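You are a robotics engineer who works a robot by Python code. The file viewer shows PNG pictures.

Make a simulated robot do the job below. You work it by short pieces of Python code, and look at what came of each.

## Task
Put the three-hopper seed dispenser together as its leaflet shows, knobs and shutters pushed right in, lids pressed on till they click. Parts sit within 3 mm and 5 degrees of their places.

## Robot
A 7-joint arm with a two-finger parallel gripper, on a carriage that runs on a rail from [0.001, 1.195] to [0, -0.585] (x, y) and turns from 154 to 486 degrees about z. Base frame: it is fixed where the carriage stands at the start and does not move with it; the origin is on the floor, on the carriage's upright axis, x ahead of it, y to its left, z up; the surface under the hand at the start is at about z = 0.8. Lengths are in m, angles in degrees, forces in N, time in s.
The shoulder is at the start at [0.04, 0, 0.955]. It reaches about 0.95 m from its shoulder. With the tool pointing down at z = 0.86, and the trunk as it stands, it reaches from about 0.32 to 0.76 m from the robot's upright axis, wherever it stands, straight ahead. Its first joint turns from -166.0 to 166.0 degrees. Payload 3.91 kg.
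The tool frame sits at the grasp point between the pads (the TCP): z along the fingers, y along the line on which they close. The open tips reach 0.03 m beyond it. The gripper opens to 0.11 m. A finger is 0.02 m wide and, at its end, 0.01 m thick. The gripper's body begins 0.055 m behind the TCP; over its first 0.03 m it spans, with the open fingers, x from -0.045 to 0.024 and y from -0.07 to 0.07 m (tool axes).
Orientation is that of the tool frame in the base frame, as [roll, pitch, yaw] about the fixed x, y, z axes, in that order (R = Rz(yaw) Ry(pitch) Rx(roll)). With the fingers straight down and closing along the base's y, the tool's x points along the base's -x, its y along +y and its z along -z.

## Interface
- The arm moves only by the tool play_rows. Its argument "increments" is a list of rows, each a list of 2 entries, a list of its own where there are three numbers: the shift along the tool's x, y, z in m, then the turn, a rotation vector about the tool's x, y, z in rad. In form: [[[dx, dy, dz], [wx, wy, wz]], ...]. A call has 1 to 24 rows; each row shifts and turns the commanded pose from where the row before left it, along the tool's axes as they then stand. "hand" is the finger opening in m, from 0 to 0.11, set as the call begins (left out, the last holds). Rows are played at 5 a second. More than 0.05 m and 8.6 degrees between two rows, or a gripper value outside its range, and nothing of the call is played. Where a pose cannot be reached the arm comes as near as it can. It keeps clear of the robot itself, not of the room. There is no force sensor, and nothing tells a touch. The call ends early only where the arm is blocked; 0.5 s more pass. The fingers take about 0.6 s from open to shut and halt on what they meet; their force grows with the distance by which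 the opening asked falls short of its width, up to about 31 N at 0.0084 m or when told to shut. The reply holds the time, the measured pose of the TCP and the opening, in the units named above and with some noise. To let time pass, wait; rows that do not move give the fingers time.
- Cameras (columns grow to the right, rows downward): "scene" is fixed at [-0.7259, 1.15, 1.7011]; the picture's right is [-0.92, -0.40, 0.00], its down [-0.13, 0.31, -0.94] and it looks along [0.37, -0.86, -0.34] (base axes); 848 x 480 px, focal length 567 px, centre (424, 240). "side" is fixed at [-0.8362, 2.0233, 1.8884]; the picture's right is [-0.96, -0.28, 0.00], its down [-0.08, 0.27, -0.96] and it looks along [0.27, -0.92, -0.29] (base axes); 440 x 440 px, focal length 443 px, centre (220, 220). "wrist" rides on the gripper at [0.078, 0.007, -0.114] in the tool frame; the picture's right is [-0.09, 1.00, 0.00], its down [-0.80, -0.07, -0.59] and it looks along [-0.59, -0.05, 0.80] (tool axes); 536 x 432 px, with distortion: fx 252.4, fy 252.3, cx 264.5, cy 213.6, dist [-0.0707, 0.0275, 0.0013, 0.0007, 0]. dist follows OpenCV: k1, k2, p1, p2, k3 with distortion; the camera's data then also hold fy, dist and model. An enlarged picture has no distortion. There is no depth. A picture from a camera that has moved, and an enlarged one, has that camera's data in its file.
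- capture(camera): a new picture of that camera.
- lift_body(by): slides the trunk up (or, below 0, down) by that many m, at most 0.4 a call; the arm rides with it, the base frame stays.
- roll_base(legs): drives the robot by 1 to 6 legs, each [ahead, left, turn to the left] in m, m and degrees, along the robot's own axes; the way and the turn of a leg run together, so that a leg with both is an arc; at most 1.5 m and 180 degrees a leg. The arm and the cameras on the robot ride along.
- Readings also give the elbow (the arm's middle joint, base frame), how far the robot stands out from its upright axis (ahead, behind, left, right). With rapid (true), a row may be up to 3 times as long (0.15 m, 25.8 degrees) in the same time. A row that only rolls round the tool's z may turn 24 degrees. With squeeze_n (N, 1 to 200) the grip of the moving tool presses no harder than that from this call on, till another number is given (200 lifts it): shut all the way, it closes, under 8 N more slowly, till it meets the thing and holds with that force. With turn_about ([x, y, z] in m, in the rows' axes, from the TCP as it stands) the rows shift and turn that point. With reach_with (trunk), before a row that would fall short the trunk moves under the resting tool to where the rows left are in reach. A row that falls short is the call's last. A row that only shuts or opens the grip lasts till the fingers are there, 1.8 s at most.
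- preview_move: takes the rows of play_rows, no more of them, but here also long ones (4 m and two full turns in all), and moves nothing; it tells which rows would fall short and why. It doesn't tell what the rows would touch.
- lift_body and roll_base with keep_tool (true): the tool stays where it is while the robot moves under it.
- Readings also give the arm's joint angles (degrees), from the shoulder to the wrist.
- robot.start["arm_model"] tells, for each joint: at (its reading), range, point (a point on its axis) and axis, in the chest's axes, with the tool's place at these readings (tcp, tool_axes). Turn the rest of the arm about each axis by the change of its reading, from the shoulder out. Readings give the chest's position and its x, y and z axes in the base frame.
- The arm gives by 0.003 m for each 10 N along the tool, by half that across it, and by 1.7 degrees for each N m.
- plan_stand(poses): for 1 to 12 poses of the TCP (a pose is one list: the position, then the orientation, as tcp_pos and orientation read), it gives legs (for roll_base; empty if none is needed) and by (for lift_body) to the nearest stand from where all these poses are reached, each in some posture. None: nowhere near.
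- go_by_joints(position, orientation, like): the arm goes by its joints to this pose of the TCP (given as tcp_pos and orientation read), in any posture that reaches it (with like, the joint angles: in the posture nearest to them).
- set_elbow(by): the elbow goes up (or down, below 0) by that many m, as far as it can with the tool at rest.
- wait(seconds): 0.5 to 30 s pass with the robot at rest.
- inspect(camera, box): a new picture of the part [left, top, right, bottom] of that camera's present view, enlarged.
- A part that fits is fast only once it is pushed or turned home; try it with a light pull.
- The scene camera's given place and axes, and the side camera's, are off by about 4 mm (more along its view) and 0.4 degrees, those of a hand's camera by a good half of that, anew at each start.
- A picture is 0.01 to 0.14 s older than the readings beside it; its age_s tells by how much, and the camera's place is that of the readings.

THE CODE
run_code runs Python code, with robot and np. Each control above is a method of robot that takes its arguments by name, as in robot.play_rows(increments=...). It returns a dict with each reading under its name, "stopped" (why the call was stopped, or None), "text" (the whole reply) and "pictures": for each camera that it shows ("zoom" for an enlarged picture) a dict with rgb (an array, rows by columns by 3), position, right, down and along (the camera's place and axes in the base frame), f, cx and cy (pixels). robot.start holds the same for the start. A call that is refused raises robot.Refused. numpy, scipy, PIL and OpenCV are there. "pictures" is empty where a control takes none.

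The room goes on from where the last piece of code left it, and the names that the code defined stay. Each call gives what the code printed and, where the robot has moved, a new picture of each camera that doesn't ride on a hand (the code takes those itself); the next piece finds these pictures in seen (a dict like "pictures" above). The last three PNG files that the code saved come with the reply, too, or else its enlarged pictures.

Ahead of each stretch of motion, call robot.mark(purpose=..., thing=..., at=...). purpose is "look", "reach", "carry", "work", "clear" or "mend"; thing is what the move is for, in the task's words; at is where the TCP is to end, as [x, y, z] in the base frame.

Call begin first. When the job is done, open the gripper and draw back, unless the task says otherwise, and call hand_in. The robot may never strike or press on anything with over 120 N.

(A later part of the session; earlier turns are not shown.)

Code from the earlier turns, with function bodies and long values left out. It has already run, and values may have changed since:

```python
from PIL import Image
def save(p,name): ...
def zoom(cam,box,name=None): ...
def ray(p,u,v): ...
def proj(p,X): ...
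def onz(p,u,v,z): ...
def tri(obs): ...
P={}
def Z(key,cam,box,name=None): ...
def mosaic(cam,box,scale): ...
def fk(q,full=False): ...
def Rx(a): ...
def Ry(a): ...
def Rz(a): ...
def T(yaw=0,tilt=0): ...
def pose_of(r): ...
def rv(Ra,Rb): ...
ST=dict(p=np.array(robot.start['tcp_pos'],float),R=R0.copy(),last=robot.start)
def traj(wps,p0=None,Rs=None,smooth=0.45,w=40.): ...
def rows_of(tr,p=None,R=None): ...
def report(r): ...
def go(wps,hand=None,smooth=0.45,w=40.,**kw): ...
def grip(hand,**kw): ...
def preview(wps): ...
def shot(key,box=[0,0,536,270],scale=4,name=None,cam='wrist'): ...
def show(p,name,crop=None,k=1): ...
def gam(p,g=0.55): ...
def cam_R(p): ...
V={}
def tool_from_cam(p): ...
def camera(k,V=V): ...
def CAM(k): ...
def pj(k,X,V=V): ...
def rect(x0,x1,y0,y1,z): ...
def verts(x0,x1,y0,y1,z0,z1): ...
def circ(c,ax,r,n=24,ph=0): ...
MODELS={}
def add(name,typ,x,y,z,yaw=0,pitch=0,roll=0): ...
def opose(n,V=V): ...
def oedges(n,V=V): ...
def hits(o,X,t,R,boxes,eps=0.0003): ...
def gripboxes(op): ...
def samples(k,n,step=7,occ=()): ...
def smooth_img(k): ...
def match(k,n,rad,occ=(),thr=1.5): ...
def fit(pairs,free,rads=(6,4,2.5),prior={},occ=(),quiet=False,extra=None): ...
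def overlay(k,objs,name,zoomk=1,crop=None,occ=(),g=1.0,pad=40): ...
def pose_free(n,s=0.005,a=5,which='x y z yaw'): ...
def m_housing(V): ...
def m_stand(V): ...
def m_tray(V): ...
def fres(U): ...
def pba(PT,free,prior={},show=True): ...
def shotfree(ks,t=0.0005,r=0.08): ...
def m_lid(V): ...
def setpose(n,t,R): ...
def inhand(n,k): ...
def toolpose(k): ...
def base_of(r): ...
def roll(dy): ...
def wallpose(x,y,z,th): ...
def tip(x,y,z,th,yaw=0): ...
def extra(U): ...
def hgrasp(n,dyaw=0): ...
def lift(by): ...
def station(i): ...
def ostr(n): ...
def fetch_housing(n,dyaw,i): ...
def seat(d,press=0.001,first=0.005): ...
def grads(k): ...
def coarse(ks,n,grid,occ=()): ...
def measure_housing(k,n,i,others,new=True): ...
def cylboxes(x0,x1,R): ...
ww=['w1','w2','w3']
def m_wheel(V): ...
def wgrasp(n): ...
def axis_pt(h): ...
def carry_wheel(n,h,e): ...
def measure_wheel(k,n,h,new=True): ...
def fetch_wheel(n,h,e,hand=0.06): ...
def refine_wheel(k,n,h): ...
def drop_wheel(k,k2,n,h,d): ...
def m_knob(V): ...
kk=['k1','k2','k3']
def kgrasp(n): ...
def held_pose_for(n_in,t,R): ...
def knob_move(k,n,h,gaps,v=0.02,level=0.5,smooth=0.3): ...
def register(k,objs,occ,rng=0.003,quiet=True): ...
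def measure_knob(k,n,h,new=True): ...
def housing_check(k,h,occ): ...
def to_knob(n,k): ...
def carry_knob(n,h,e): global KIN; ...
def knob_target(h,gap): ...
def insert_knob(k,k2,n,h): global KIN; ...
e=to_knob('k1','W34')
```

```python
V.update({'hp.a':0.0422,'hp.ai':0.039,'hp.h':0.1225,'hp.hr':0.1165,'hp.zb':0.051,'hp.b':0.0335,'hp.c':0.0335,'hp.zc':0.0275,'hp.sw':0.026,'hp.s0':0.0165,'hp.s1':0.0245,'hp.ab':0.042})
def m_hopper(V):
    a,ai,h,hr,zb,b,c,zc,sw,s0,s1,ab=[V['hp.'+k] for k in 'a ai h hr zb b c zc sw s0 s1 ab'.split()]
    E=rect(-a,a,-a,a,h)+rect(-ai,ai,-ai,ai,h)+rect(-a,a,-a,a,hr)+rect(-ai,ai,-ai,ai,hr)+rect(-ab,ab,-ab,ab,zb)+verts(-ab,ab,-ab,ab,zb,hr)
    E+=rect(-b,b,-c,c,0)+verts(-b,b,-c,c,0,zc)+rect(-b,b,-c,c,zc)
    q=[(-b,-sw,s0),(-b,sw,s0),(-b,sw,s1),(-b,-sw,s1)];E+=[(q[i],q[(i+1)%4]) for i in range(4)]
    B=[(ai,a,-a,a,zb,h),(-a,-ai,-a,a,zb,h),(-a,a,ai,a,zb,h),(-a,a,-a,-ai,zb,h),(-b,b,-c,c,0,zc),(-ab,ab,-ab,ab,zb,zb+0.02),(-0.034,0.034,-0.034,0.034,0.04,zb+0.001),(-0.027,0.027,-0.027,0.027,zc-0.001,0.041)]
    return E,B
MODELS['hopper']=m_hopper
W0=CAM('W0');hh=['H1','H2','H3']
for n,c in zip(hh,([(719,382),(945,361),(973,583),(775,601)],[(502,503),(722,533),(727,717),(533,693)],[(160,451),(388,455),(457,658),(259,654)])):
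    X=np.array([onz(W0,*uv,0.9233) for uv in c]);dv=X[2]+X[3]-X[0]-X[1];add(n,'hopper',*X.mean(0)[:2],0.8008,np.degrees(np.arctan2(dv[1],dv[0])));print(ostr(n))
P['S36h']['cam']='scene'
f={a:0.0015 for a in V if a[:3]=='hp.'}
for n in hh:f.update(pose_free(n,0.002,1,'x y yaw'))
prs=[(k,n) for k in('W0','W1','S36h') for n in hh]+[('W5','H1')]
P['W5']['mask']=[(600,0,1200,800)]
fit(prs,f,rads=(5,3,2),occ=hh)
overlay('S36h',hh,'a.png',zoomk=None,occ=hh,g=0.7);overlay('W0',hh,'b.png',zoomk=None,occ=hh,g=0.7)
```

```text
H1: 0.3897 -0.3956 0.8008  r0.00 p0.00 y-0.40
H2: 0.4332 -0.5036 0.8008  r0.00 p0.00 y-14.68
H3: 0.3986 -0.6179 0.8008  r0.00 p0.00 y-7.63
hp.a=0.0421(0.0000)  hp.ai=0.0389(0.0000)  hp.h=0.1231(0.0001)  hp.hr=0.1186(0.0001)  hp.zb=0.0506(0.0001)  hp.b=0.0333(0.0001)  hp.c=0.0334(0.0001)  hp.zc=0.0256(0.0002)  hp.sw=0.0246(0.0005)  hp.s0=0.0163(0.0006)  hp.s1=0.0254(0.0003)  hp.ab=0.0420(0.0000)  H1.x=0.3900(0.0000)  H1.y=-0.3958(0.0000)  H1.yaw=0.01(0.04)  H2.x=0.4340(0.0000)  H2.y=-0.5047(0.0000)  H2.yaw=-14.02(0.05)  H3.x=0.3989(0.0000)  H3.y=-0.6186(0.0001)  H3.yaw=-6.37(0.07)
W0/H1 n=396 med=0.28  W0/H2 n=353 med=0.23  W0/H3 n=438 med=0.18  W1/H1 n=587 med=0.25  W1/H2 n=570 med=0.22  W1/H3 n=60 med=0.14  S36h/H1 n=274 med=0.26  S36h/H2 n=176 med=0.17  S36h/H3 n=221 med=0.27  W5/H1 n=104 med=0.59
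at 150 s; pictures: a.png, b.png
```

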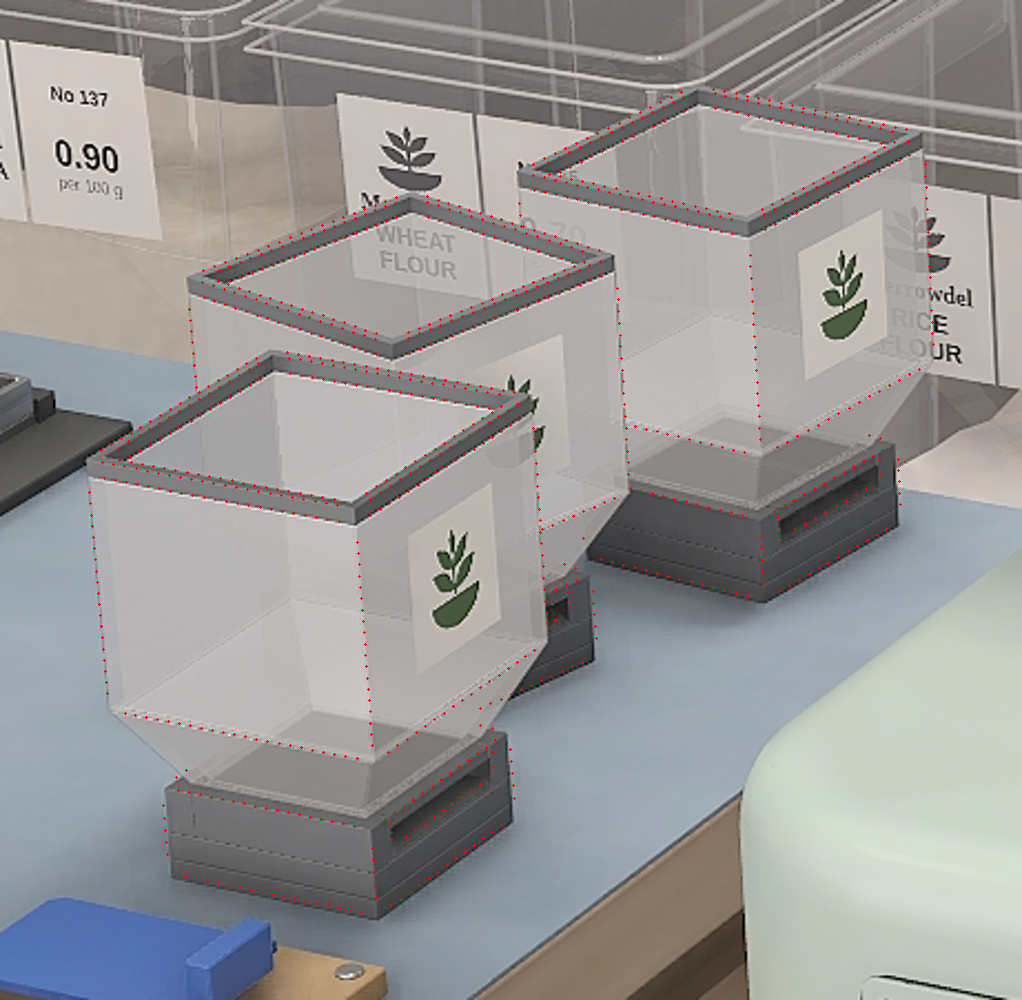

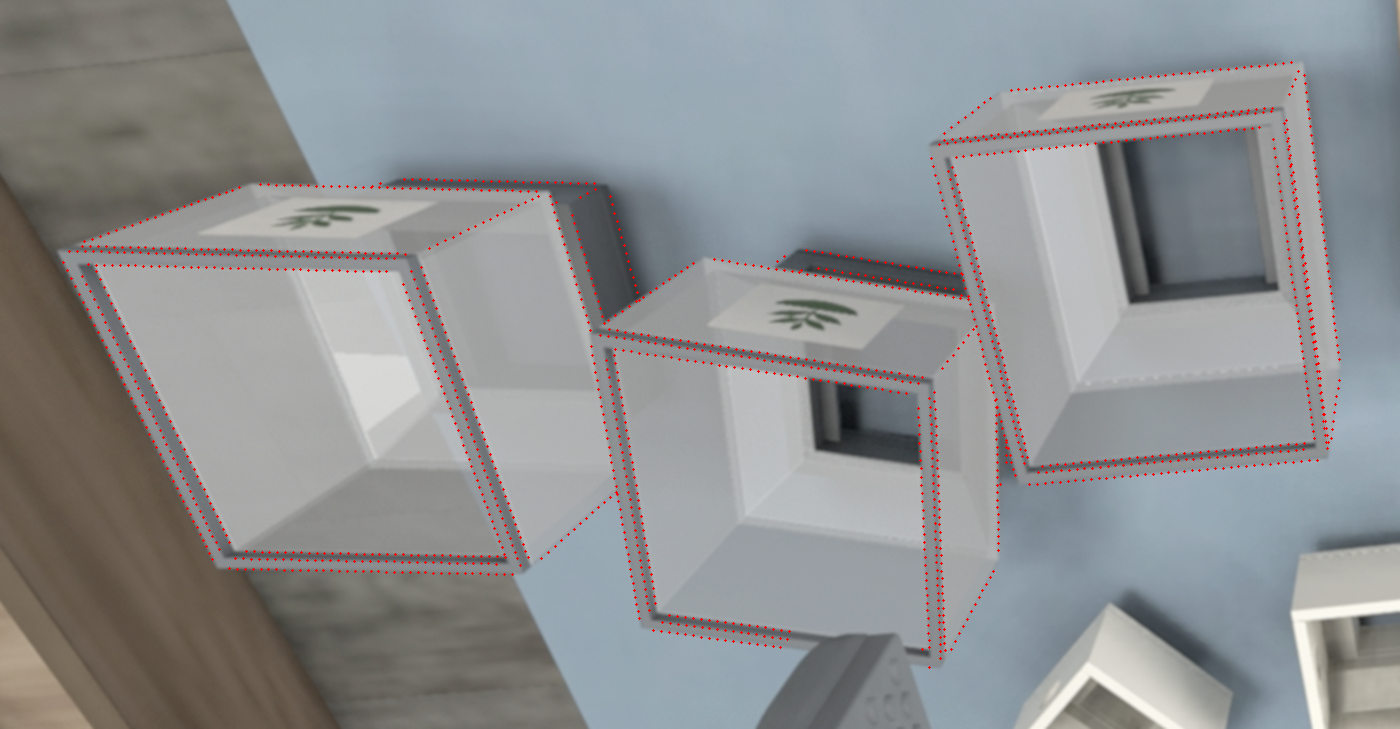

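```python
HZ=0.1231+0.0045
def pgrasp(n): return opose(n)[0]+[0,0,HZ],T(V[n+'.yaw'])
p0=ST['p'].copy();z=ST['R'][:,2].copy();g,Rg=pgrasp('H2')
robot.mark(purpose='clear',thing='knob',at=(p0-0.05*z).tolist())
grip(0.094)
robot.mark(purpose='reach',thing='hopper',at=g.tolist())
go([(p0-0.025*z,None,0.08),(p0-0.055*z,None,0.14),(g+[0.02,0.02,0.075],Rg,0.22),(g+[0,0,0.042],Rg,0.1)])
k='W37';shot(k,[0,0,536,260],3)
e=register(k,hh,hh)
overlay(k,hh,'a.png',zoomk=None,occ=hh,g=0.8)
shot('S37',[205,205,305,280],6,cam='scene');occ=['stand','hA','hB','hC']+ww+kk
for n in kk: fit([('S37',n)],pose_free(n,0.001,0.5,'x z pitch'),rads=(4,2),occ=occ)
overlay('S37',['hA','hB','hC']+kk,'b.png',zoomk=None,occ=occ,g=0.7)
```

```text
t=150.3 tcp [ 0.6291 -0.3459  0.9784] err mm [0.9 1.5 0.6] rot err [-0.18  0.02 -0.09] open 0.0942 q [22.2, 38.6, 33.0, 107.9, -65.9, 21.8, 58.9] chest [0.0004, -0.3757, 1.1265]  
t=153.0 tcp [ 0.4338 -0.5013  0.9701] err mm [-0.2  3.4 -0.3] rot err [-0.19  0.05  0.22] open 0.0942 q [57.0, 32.2, 46.8, 123.5, -37.9, 39.6, 29.9] chest [-0.0004, -0.3759, 1.1251]  
W37.tx=-0.0008(0.0001)  W37.rx=-0.09(0.03)  W37.ty=0.0005(0.0001)  W37.ry=0.04(0.02)  W37.tz=0.0005(0.0000)  W37.rz=0.04(0.01)
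W37/H1 n=485 med=0.31  W37/H2 n=578 med=0.40  W37/H3 n=599 med=0.30
tool [ 0.0005  0.0022 -0.0006] [-0.14  0.    0.2 ]
k1.x=0.6577(0.0002)  k1.z=0.9574(0.0003)  k1.pitch=-0.06(0.45)
S37/k1 n=85 med=0.33
k2.x=0.6576(0.0002)  k2.z=0.9576(0.0003)  k2.pitch=0.10(0.46)
S37/k2 n=86 med=0.44
k3.x=0.6578(0.0002)  k3.z=0.9571(0.0003)  k3.pitch=0.86(0.47)
S37/k3 n=86 med=0.46
at 153 s; pictures: scene, side, a.png, b.png
```

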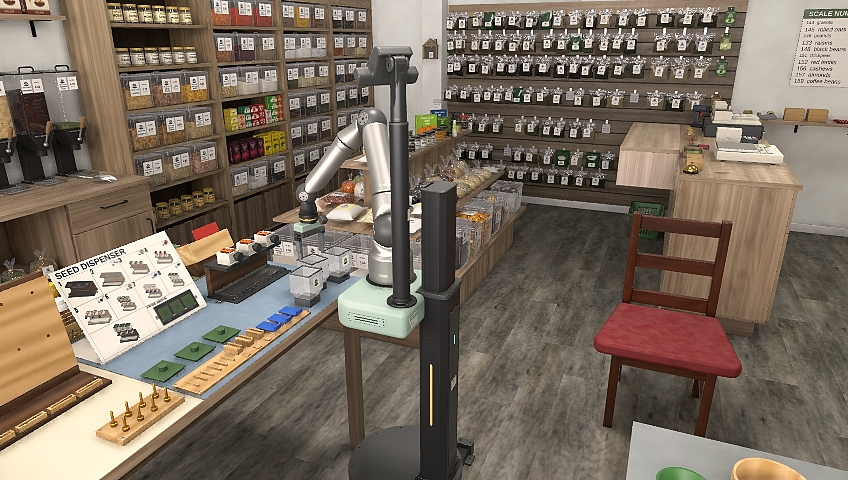

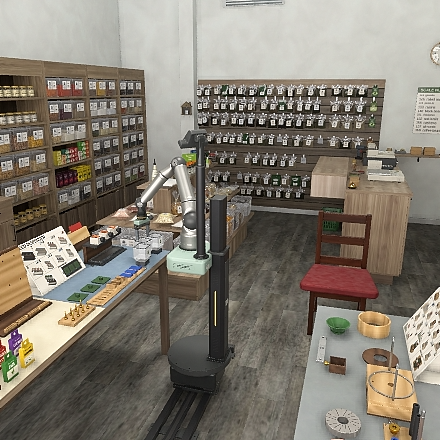

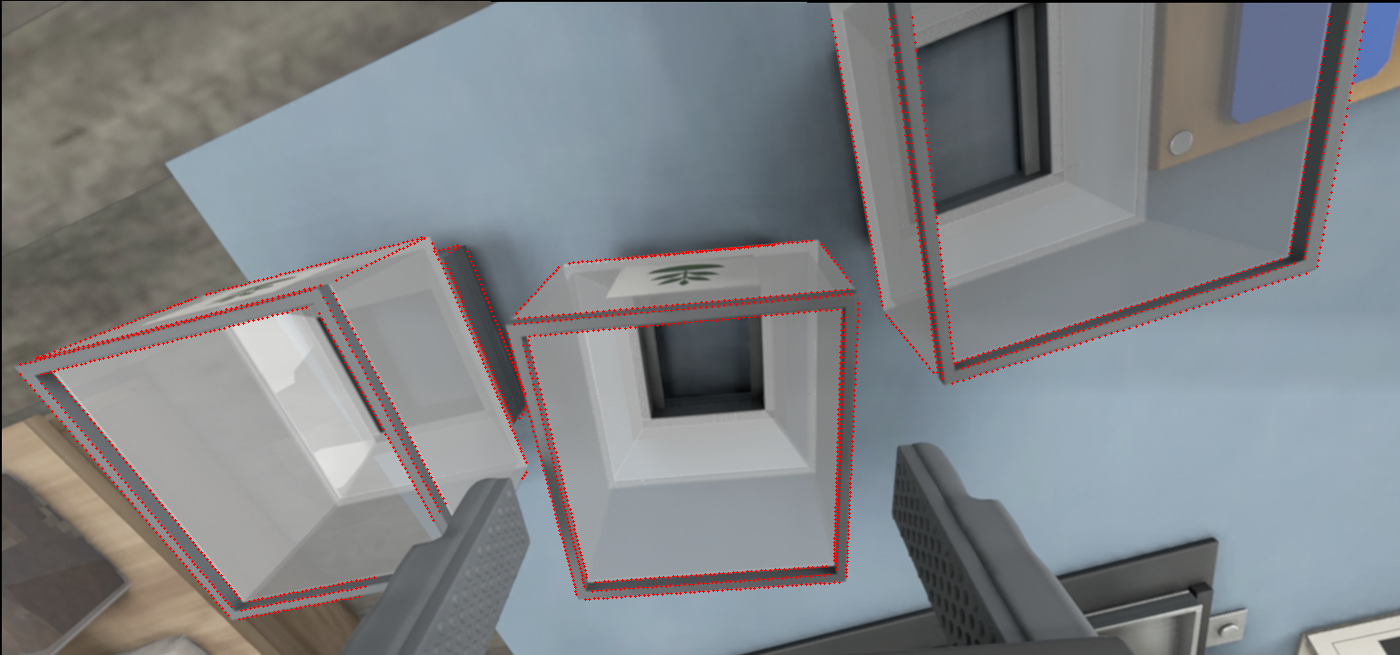

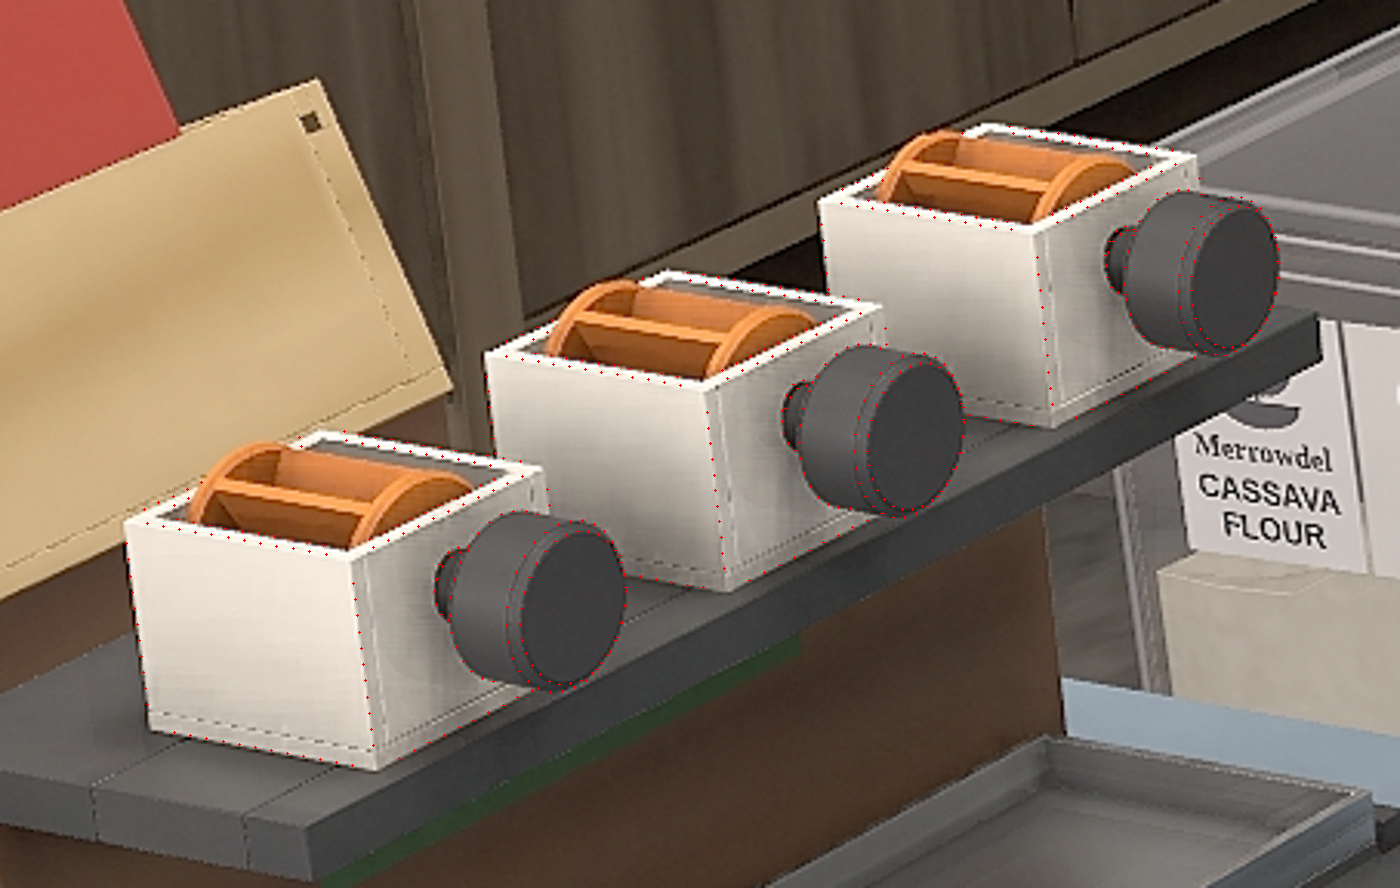

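```python
SKIRT=0.006
def hopper_target(h,up=0):
    t,R=opose(h);return t+[0,0,0.062-SKIRT+up],R
def carry_hopper(n,h,e,ff=np.array([0,-0.0008,0])):
    global PIN
    g,Rg=pgrasp(n);t,R=opose(n);PIN=(Rg.T@(t-g),Rg.T@R)
    go([(g-e+[0,0,0.03],Rg,0.07),(g-e,Rg,0.06)],smooth=0.3)
    r=grip(0.0);assert 0.080<r['opening']<0.086
    tgt,Rt=held_pose_for(PIN,*hopper_target(h,0.0175));tgt=tgt+ff
    robot.mark(purpose='carry',thing='hopper',at=(tgt-[0,0,0.0175]).tolist())
    p0=ST['p'].copy();mid=np.array([0.555,tgt[1],1.127])
    go([(p0+[0,0,0.06],None,0.12),(mid,Rt,0.2),(tgt+[0,0,0.014],Rt,0.14),(tgt,Rt,0.04)])
def measure_hopper(k,n,h,new=True):
    s='S'+k[1:]
    if new:
        shot(k,[0,20,536,260],4);shot(s,[205,190,305,280],6,cam='scene');P[s]['tcp'],P[s]['Rt']=ST['p'].copy(),ST['R'].copy()
    done=[q for q in hh if V[q+'.z']>0.9 and q!=n]
    occ=['stand','tray',n,'hA','hB','hC']+ww+kk+done
    for a in shotfree([k]):V[a]=0.
    tt,Rt=toolpose(k);setpose(n,tt+Rt@PIN[0],Rt@PIN[1])
    register(k,['stand','hA','hB','hC']+kk+done,occ)
    tt,Rt=toolpose(k);setpose(n,tt+Rt@PIN[0],Rt@PIN[1])
    coarse([k],n,{n+'.x':(0.002,0.0003),n+'.z':(0.0015,0.0005)},occ)
    fit([(k,n),(s,n)],pose_free(n,0.001,0.5,'x y z yaw pitch roll'),rads=(4,2.5),occ=occ);print(ostr(n),inhand(n,k)[0])
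    overlay(k,['stand',n,'hA','hB','hC']+kk+done,'a.png',zoomk=None,occ=occ,g=0.7);overlay(s,[n,h],'b.png',zoomk=None,occ=occ,g=0.7)
    d=hopper_target(h)[0]-opose(n)[0];print('to go',d);return d
carry_hopper('H2','hA',e)
d=measure_hopper('W38','H2','hA')
```

```text
t=154.3 tcp [ 0.434  -0.5051  0.929 ] err mm [ 0.6  1.9 -0. ] rot err [-0.19  0.05  0.12] open 0.0942 q [52.4, 36.3, 40.6, 124.1, -43.2, 34.7, 33.9] chest [-0.0005, -0.376, 1.1251]  
t=155.3 tcp [ 0.434  -0.5048  0.9293] err mm [0.6 2.2 0.3] rot err [0.07 0.29 0.22] open 0.0839 q [52.7, 36.5, 40.9, 123.9, -42.8, 35.0, 33.3] chest [-0.0005, -0.376, 1.1251]  
t=158.8 tcp [ 0.6863 -0.5539  1.112 ] err mm [0.7 1.4 0. ] rot err [-0.    0.3  -0.16] open 0.0839 q [34.7, 55.4, 47.5, 52.2, -37.6, 85.0, 1.0] chest [-0.0004, -0.376, 1.1246]  
W38.tx=0.0005(0.0001)  W38.rx=0.02(0.02)  W38.ty=0.0001(0.0001)  W38.ry=0.10(0.02)  W38.tz=-0.0009(0.0001)  W38.rz=-0.08(0.02)
W38/stand n=321 med=0.24  W38/hA n=26 med=1.41  W38/hB n=240 med=0.31  W38/hC n=314 med=0.25  W38/k1 n=92 med=1.11  W38/k2 n=82 med=1.32  W38/k3 n=60 med=1.20
tool [ 0.0014  0.0013 -0.0002] [-0.03  0.31 -0.19]
coarse {'H2.x': 0.0004, 'H2.z': -0.001}
H2.x=0.6873(0.0000)  H2.y=-0.5542(0.0002)  H2.z=0.9834(0.0001)  H2.yaw=0.21(0.04)  H2.pitch=0.02(0.02)  H2.roll=-0.10(0.09)
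W38/H2 n=553 med=0.30  S38/H2 n=205 med=0.44
H2: 0.6873 -0.5542 0.9834  r-0.10 p0.02 y0.21 [-0.0009 -0.0001  0.1284]
to go [-0.0017 -0.0003 -0.0165]
at 159 s; pictures: scene, side, a.png, b.png
```

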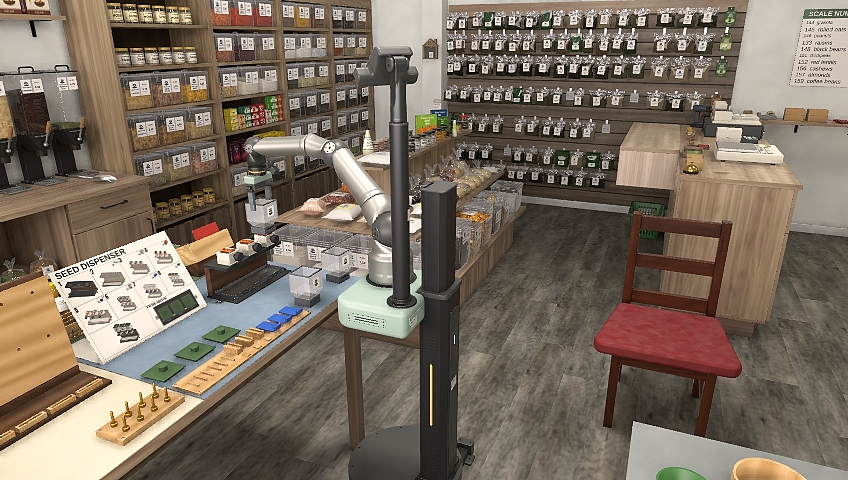

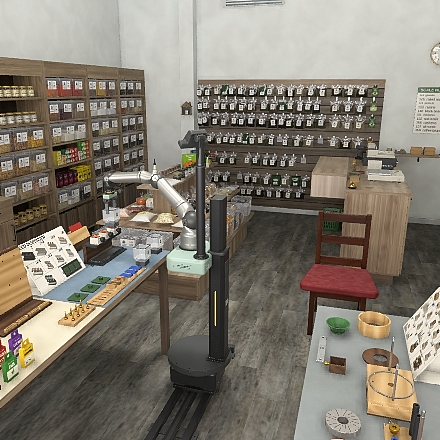

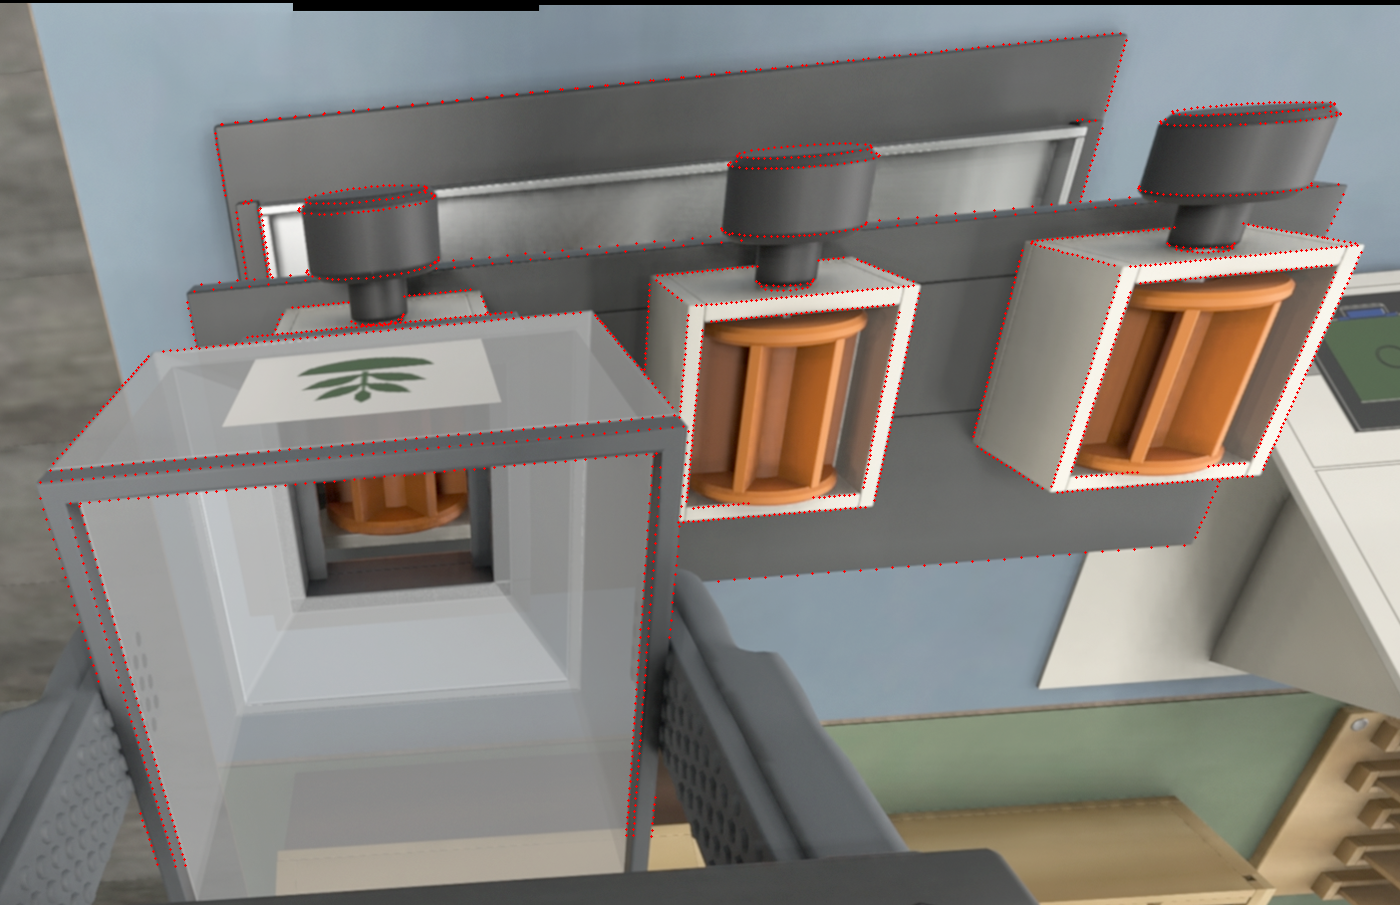

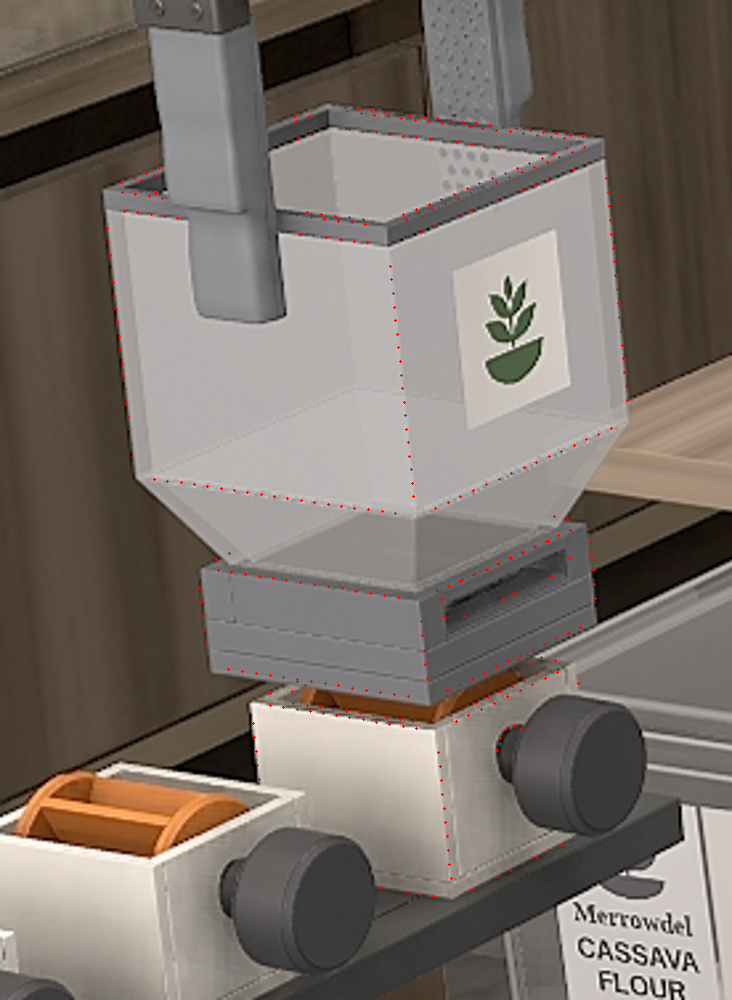

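```python
occ=['stand','tray','H2','hA','hB','hC']+ww+kk
f=shotfree(['W38','W36'],0.001,0.1);pr={a:0. for a in f}
for m in ('hA','hB','hC'): f.update(pose_free(m,0.0005,0.4,'x y yaw'))
for m in kk: f.update(pose_free(m,0.0007,0.5,'x y z yaw pitch'))
sv={a:V[a] for a in V if a.startswith('H2.')}
fit([('W38',o) for o in ['stand','hA','hB','hC']+kk]+[('S38','hA')]+[('W36',o) for o in ('stand','hA','hB','k2','k3')],f,prior=pr,rads=(4,2.5),occ=occ)
fit([('W38','H2'),('S38','H2')],pose_free('H2',0.001,0.5,'x y z yaw pitch roll'),rads=(4,2.5),occ=occ)
d=hopper_target('hA')[0]-opose('H2')[0];print(d);PIN=inhand('H2','W38')
p0=ST['p'].copy()
go([(p0+[d[0],d[1],-0.005],None,0.02),(p0+d+[0,0,SKIRT-0.0025],None,0.012)],smooth=0.3)
d=measure_hopper('W39','H2','hA')
```

```text
W38.tx=0.0003(0.0002)  W38.rx=-0.03(0.03)  W38.ty=-0.0001(0.0002)  W38.ry=0.12(0.03)  W38.tz=-0.0012(0.0002)  W38.rz=-0.08(0.02)  W36.tx=-0.0006(0.0002)  W36.rx=-0.06(0.03)  W36.ty=-0.0020(0.0001)  W36.ry=0.16(0.04)  W36.tz=-0.0017(0.0001)  W36.rz=-0.02(0.02)  hA.x=0.6860(0.0001)  hA.y=-0.5548(0.0001)  hA.yaw=0.45(0.12)  hB.x=0.6858(0.0001)  hB.y=-0.4501(0.0001)  hB.yaw=0.05(0.08)  hC.x=0.6857(0.0001)  hC.y=-0.3461(0.0001)  hC.yaw=0.23(0.09)  k1.x=0.6577(0.0001)  k1.y=-0.3459(0.0004)  k1.z=0.9574(0.0006)  k1.yaw=-0.35(0.24)  k1.pitch=-0.87(0.26)  k2.x=0.6575(0.0001)  k2.y=-0.4500(0.0002)  k2.z=0.9579(0.0001)  k2.yaw=-0.46(0.20)  k2.pitch=-0.62(0.23)  k3.x=0.6576(0.0001)  k3.y=-0.5550(0.0002)  k3.z=0.9570(0.0006)  k3.yaw=0.40(0.29)  k3.pitch=0.02(0.30)
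W38/stand n=321 med=0.27  W38/hA n=29 med=0.47  W38/hB n=241 med=0.18  W38/hC n=313 med=0.21  W38/k1 n=91 med=1.02  W38/k2 n=77 med=1.20  W38/k3 n=64 med=0.46  S38/hA n=55 med=0.19  W36/stand n=311 med=0.37  W36/hA n=143 med=0.58  W36/hB n=230 med=0.53  W36/k2 n=168 med=0.39
H2.x=0.6871(0.0000)  H2.y=-0.5543(0.0002)  H2.z=0.9836(0.0001)  H2.yaw=0.22(0.04)  H2.pitch=-0.03(0.02)  H2.roll=-0.07(0.09)
W38/H2 n=556 med=0.31  S38/H2 n=205 med=0.51
[-0.0011 -0.0005 -0.0167]
t=160.7 tcp [ 0.6868 -0.5531  1.0983] err mm [ 2.3  2.8 -0.5] rot err [-0.    0.3  -0.26] open 0.0839 q [35.6, 56.4, 49.0, 53.7, -39.3, 83.8, 2.0] chest [-0.0005, -0.376, 1.1253]  
W39.tx=0.0009(0.0001)  W39.rx=0.03(0.02)  W39.ty=0.0005(0.0001)  W39.ry=0.09(0.02)  W39.tz=0.0001(0.0001)  W39.rz=-0.05(0.01)
W39/stand n=325 med=0.26  W39/hA n=21 med=0.24  W39/hB n=267 med=0.18  W39/hC n=331 med=0.23  W39/k1 n=98 med=0.92  W39/k2 n=84 med=1.14  W39/k3 n=68 med=0.71
tool [ 0.0021  0.0018 -0.0001] [-0.02  0.42 -0.18]
coarse {'H2.x': 0.0001, 'H2.z': 0.0}
H2.x=0.6866(0.0000)  H2.y=-0.5543(0.0002)  H2.z=0.9703(0.0001)  H2.yaw=0.20(0.04)  H2.pitch=0.13(0.02)  H2.roll=-0.12(0.09)
W39/H2 n=545 med=0.29  S39/H2 n=205 med=0.49
H2: 0.6866 -0.5543 0.9703  r-0.12 p0.13 y0.20 [-0.0009 -0.0002  0.1284]
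to go [-0.0005 -0.0005 -0.0034]
at 161 s; pictures: scene, side, a.png, b.png
```

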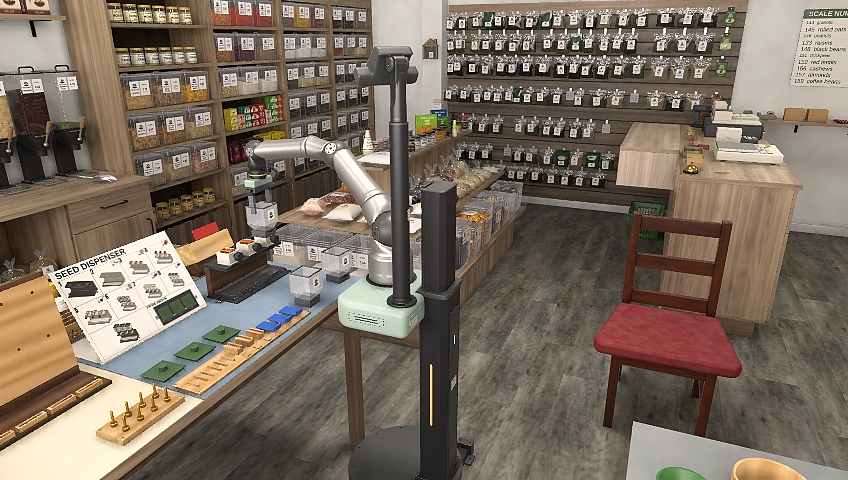

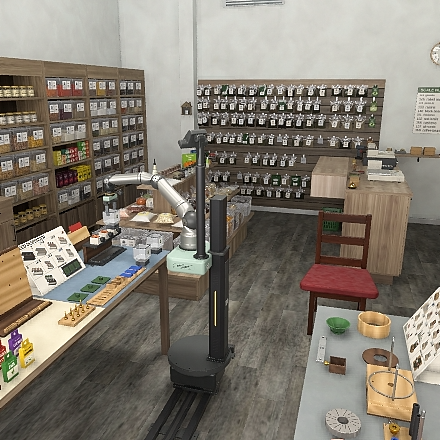

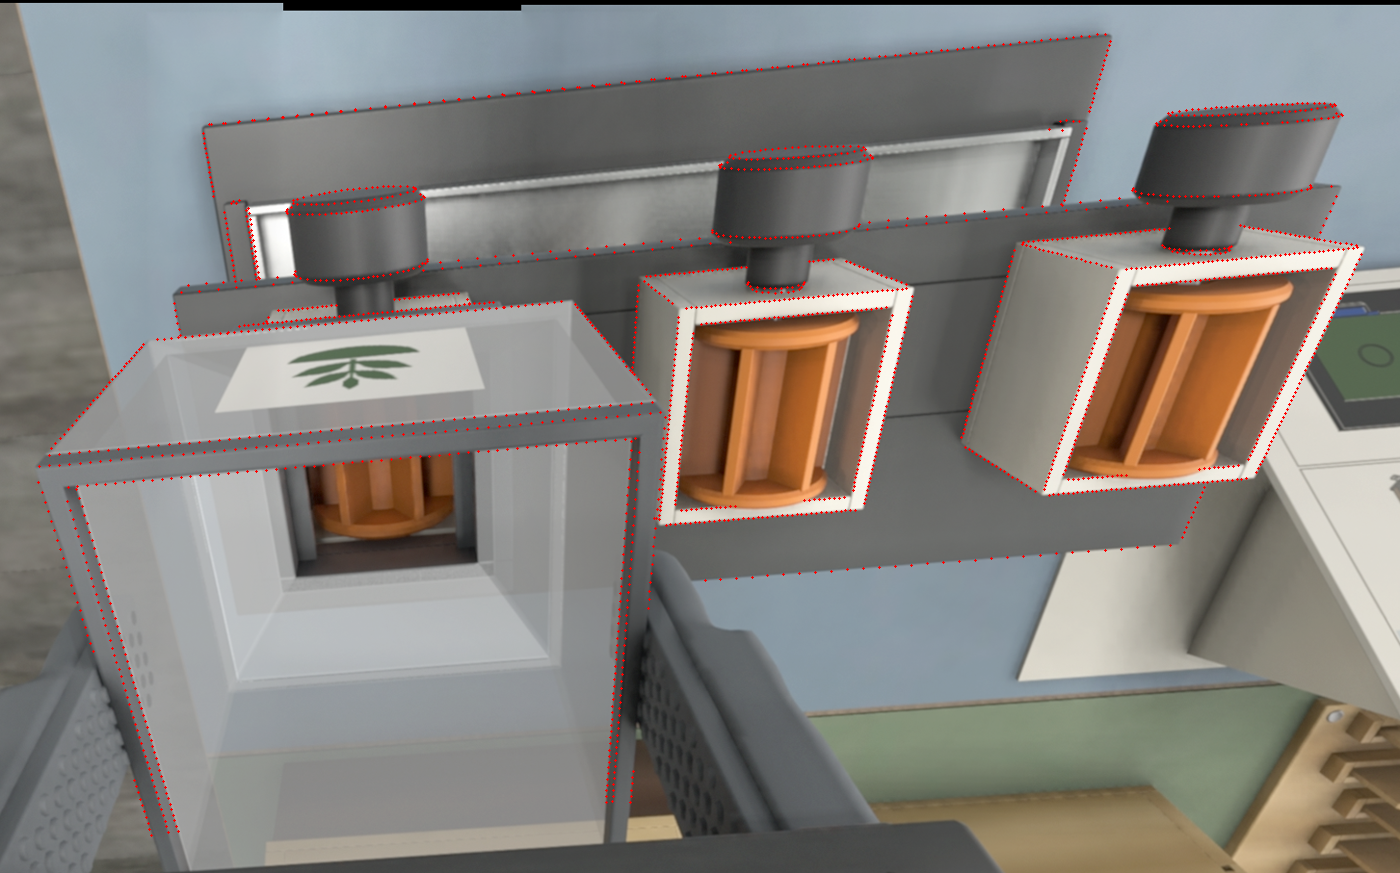

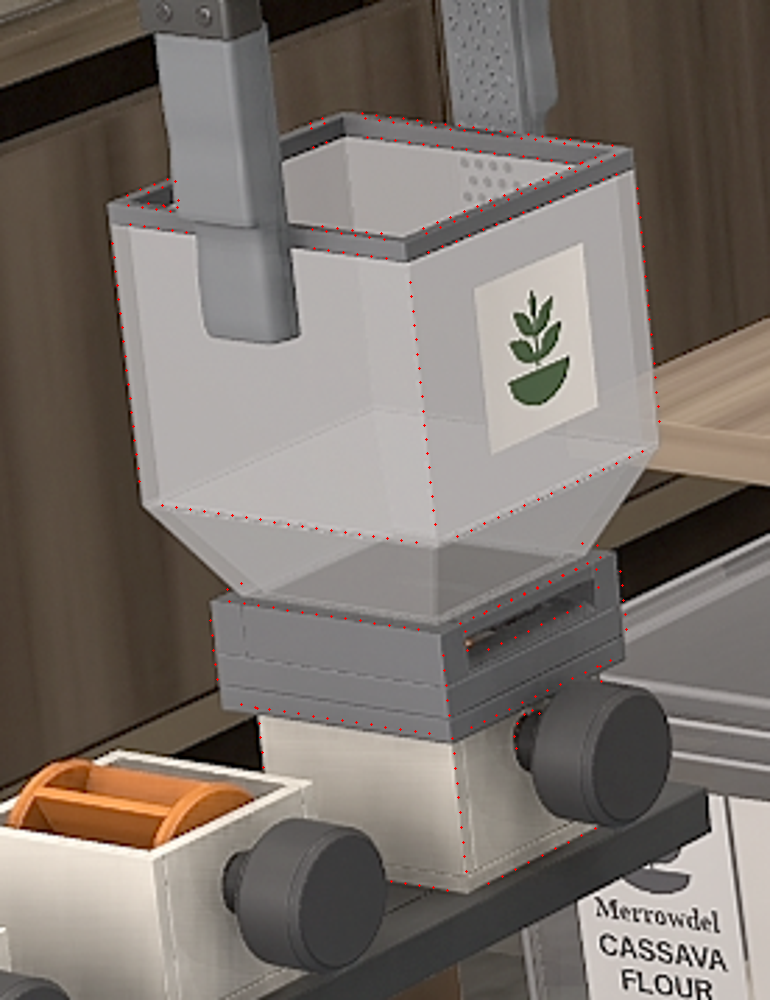

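```python
PIN=inhand('H2','W39')
go([(ST['p']+d+[0,0,-0.0016],None,0.01)],smooth=0.3)
d=measure_hopper('W40','H2','hA')
```

```text
t=161.9 tcp [ 0.6842 -0.5538  1.0966] err mm [0.3 2.5 2.8] rot err [ 0.1   0.   -0.26] open 0.0839 q [36.0, 56.2, 49.0, 54.5, -39.1, 83.1, 2.2] chest [-0.0009, -0.3758, 1.1254]  
W40.tx=0.0007(0.0001)  W40.rx=0.08(0.02)  W40.ty=0.0004(0.0001)  W40.ry=0.08(0.02)  W40.tz=-0.0003(0.0001)  W40.rz=-0.10(0.01)
W40/stand n=324 med=0.33  W40/hA n=21 med=0.32  W40/hB n=267 med=0.18  W40/hC n=331 med=0.22  W40/k1 n=100 med=0.87  W40/k2 n=86 med=1.24  W40/k3 n=56 med=1.11
tool [0.0015 0.0021 0.004 ] [ 0.01  0.04 -0.21]
coarse {'H2.x': 0.0001, 'H2.z': 0.0}
H2.x=0.6863(0.0000)  H2.y=-0.5544(0.0002)  H2.z=0.9695(0.0001)  H2.yaw=0.16(0.04)  H2.pitch=-0.25(0.02)  H2.roll=-0.09(0.09)
W40/H2 n=551 med=0.30  S40/H2 n=204 med=0.85
H2: 0.6863 -0.5544 0.9695  r-0.09 p-0.25 y0.16 [-0.0009 -0.0002  0.1284]
to go [-0.0003 -0.0004 -0.0026]
at 162 s; pictures: scene, side, a.png, b.png
```

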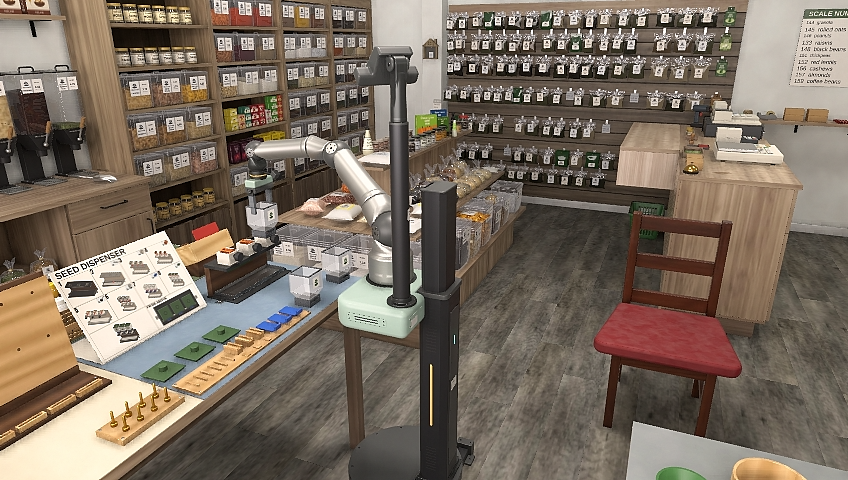

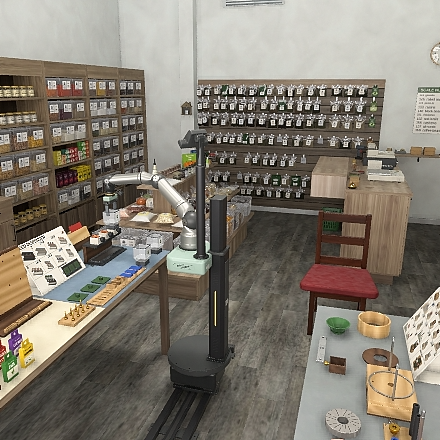

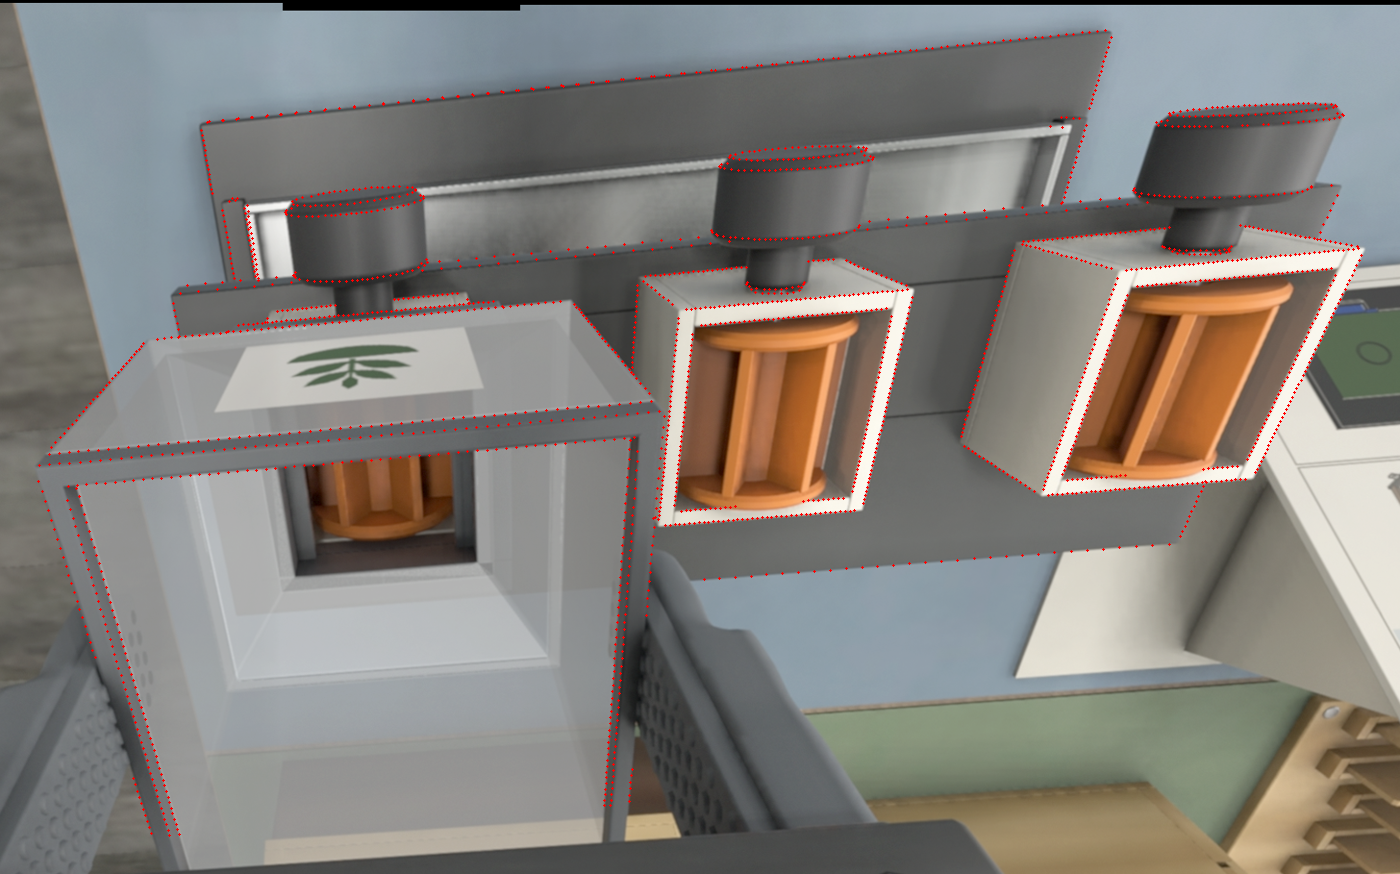

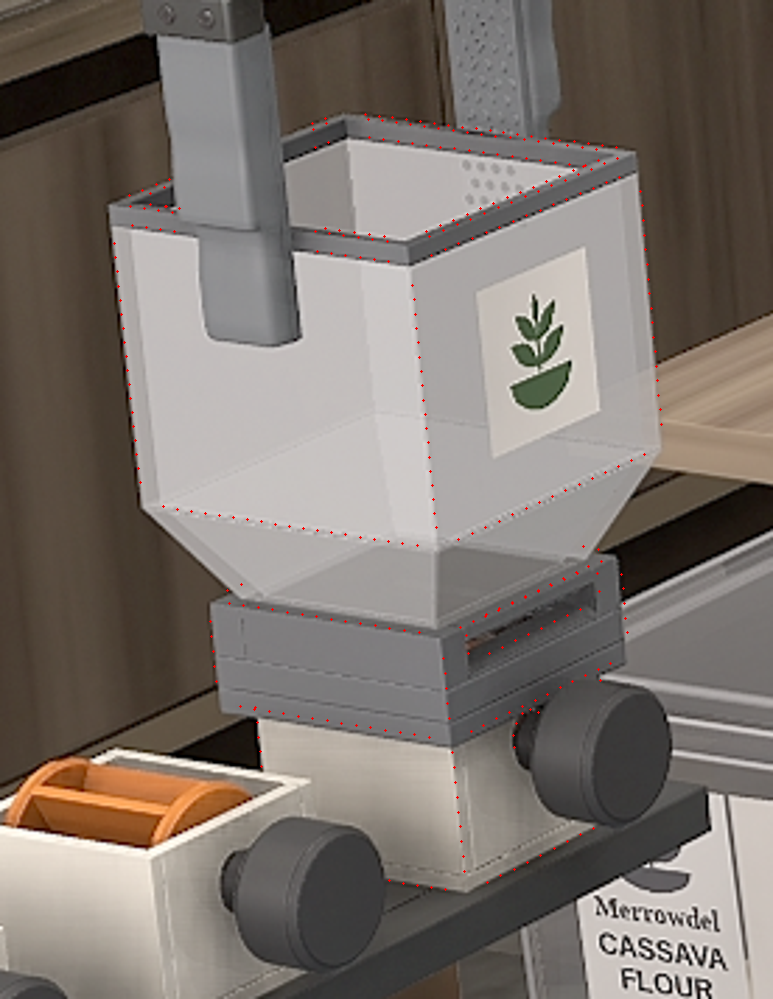

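```python
import inspect as _i
shot('W41',[130,60,420,260],6,'a.png')
shot('S41',[205,190,305,280],6,'b.png',cam='scene')
print(ostr('H2'),ostr('hA'))
Image.fromarray(gam(P['W41'],0.6)).save('a.png')
print(P['W41']['rgb'].shape)
```

```text
H2: 0.6863 -0.5544 0.9695  r-0.09 p-0.25 y0.16 hA: 0.6860 -0.5548 0.9109  r0.00 p0.00 y0.45
(1197, 1736, 3)
at 162 s; pictures: b.png, a.png
```

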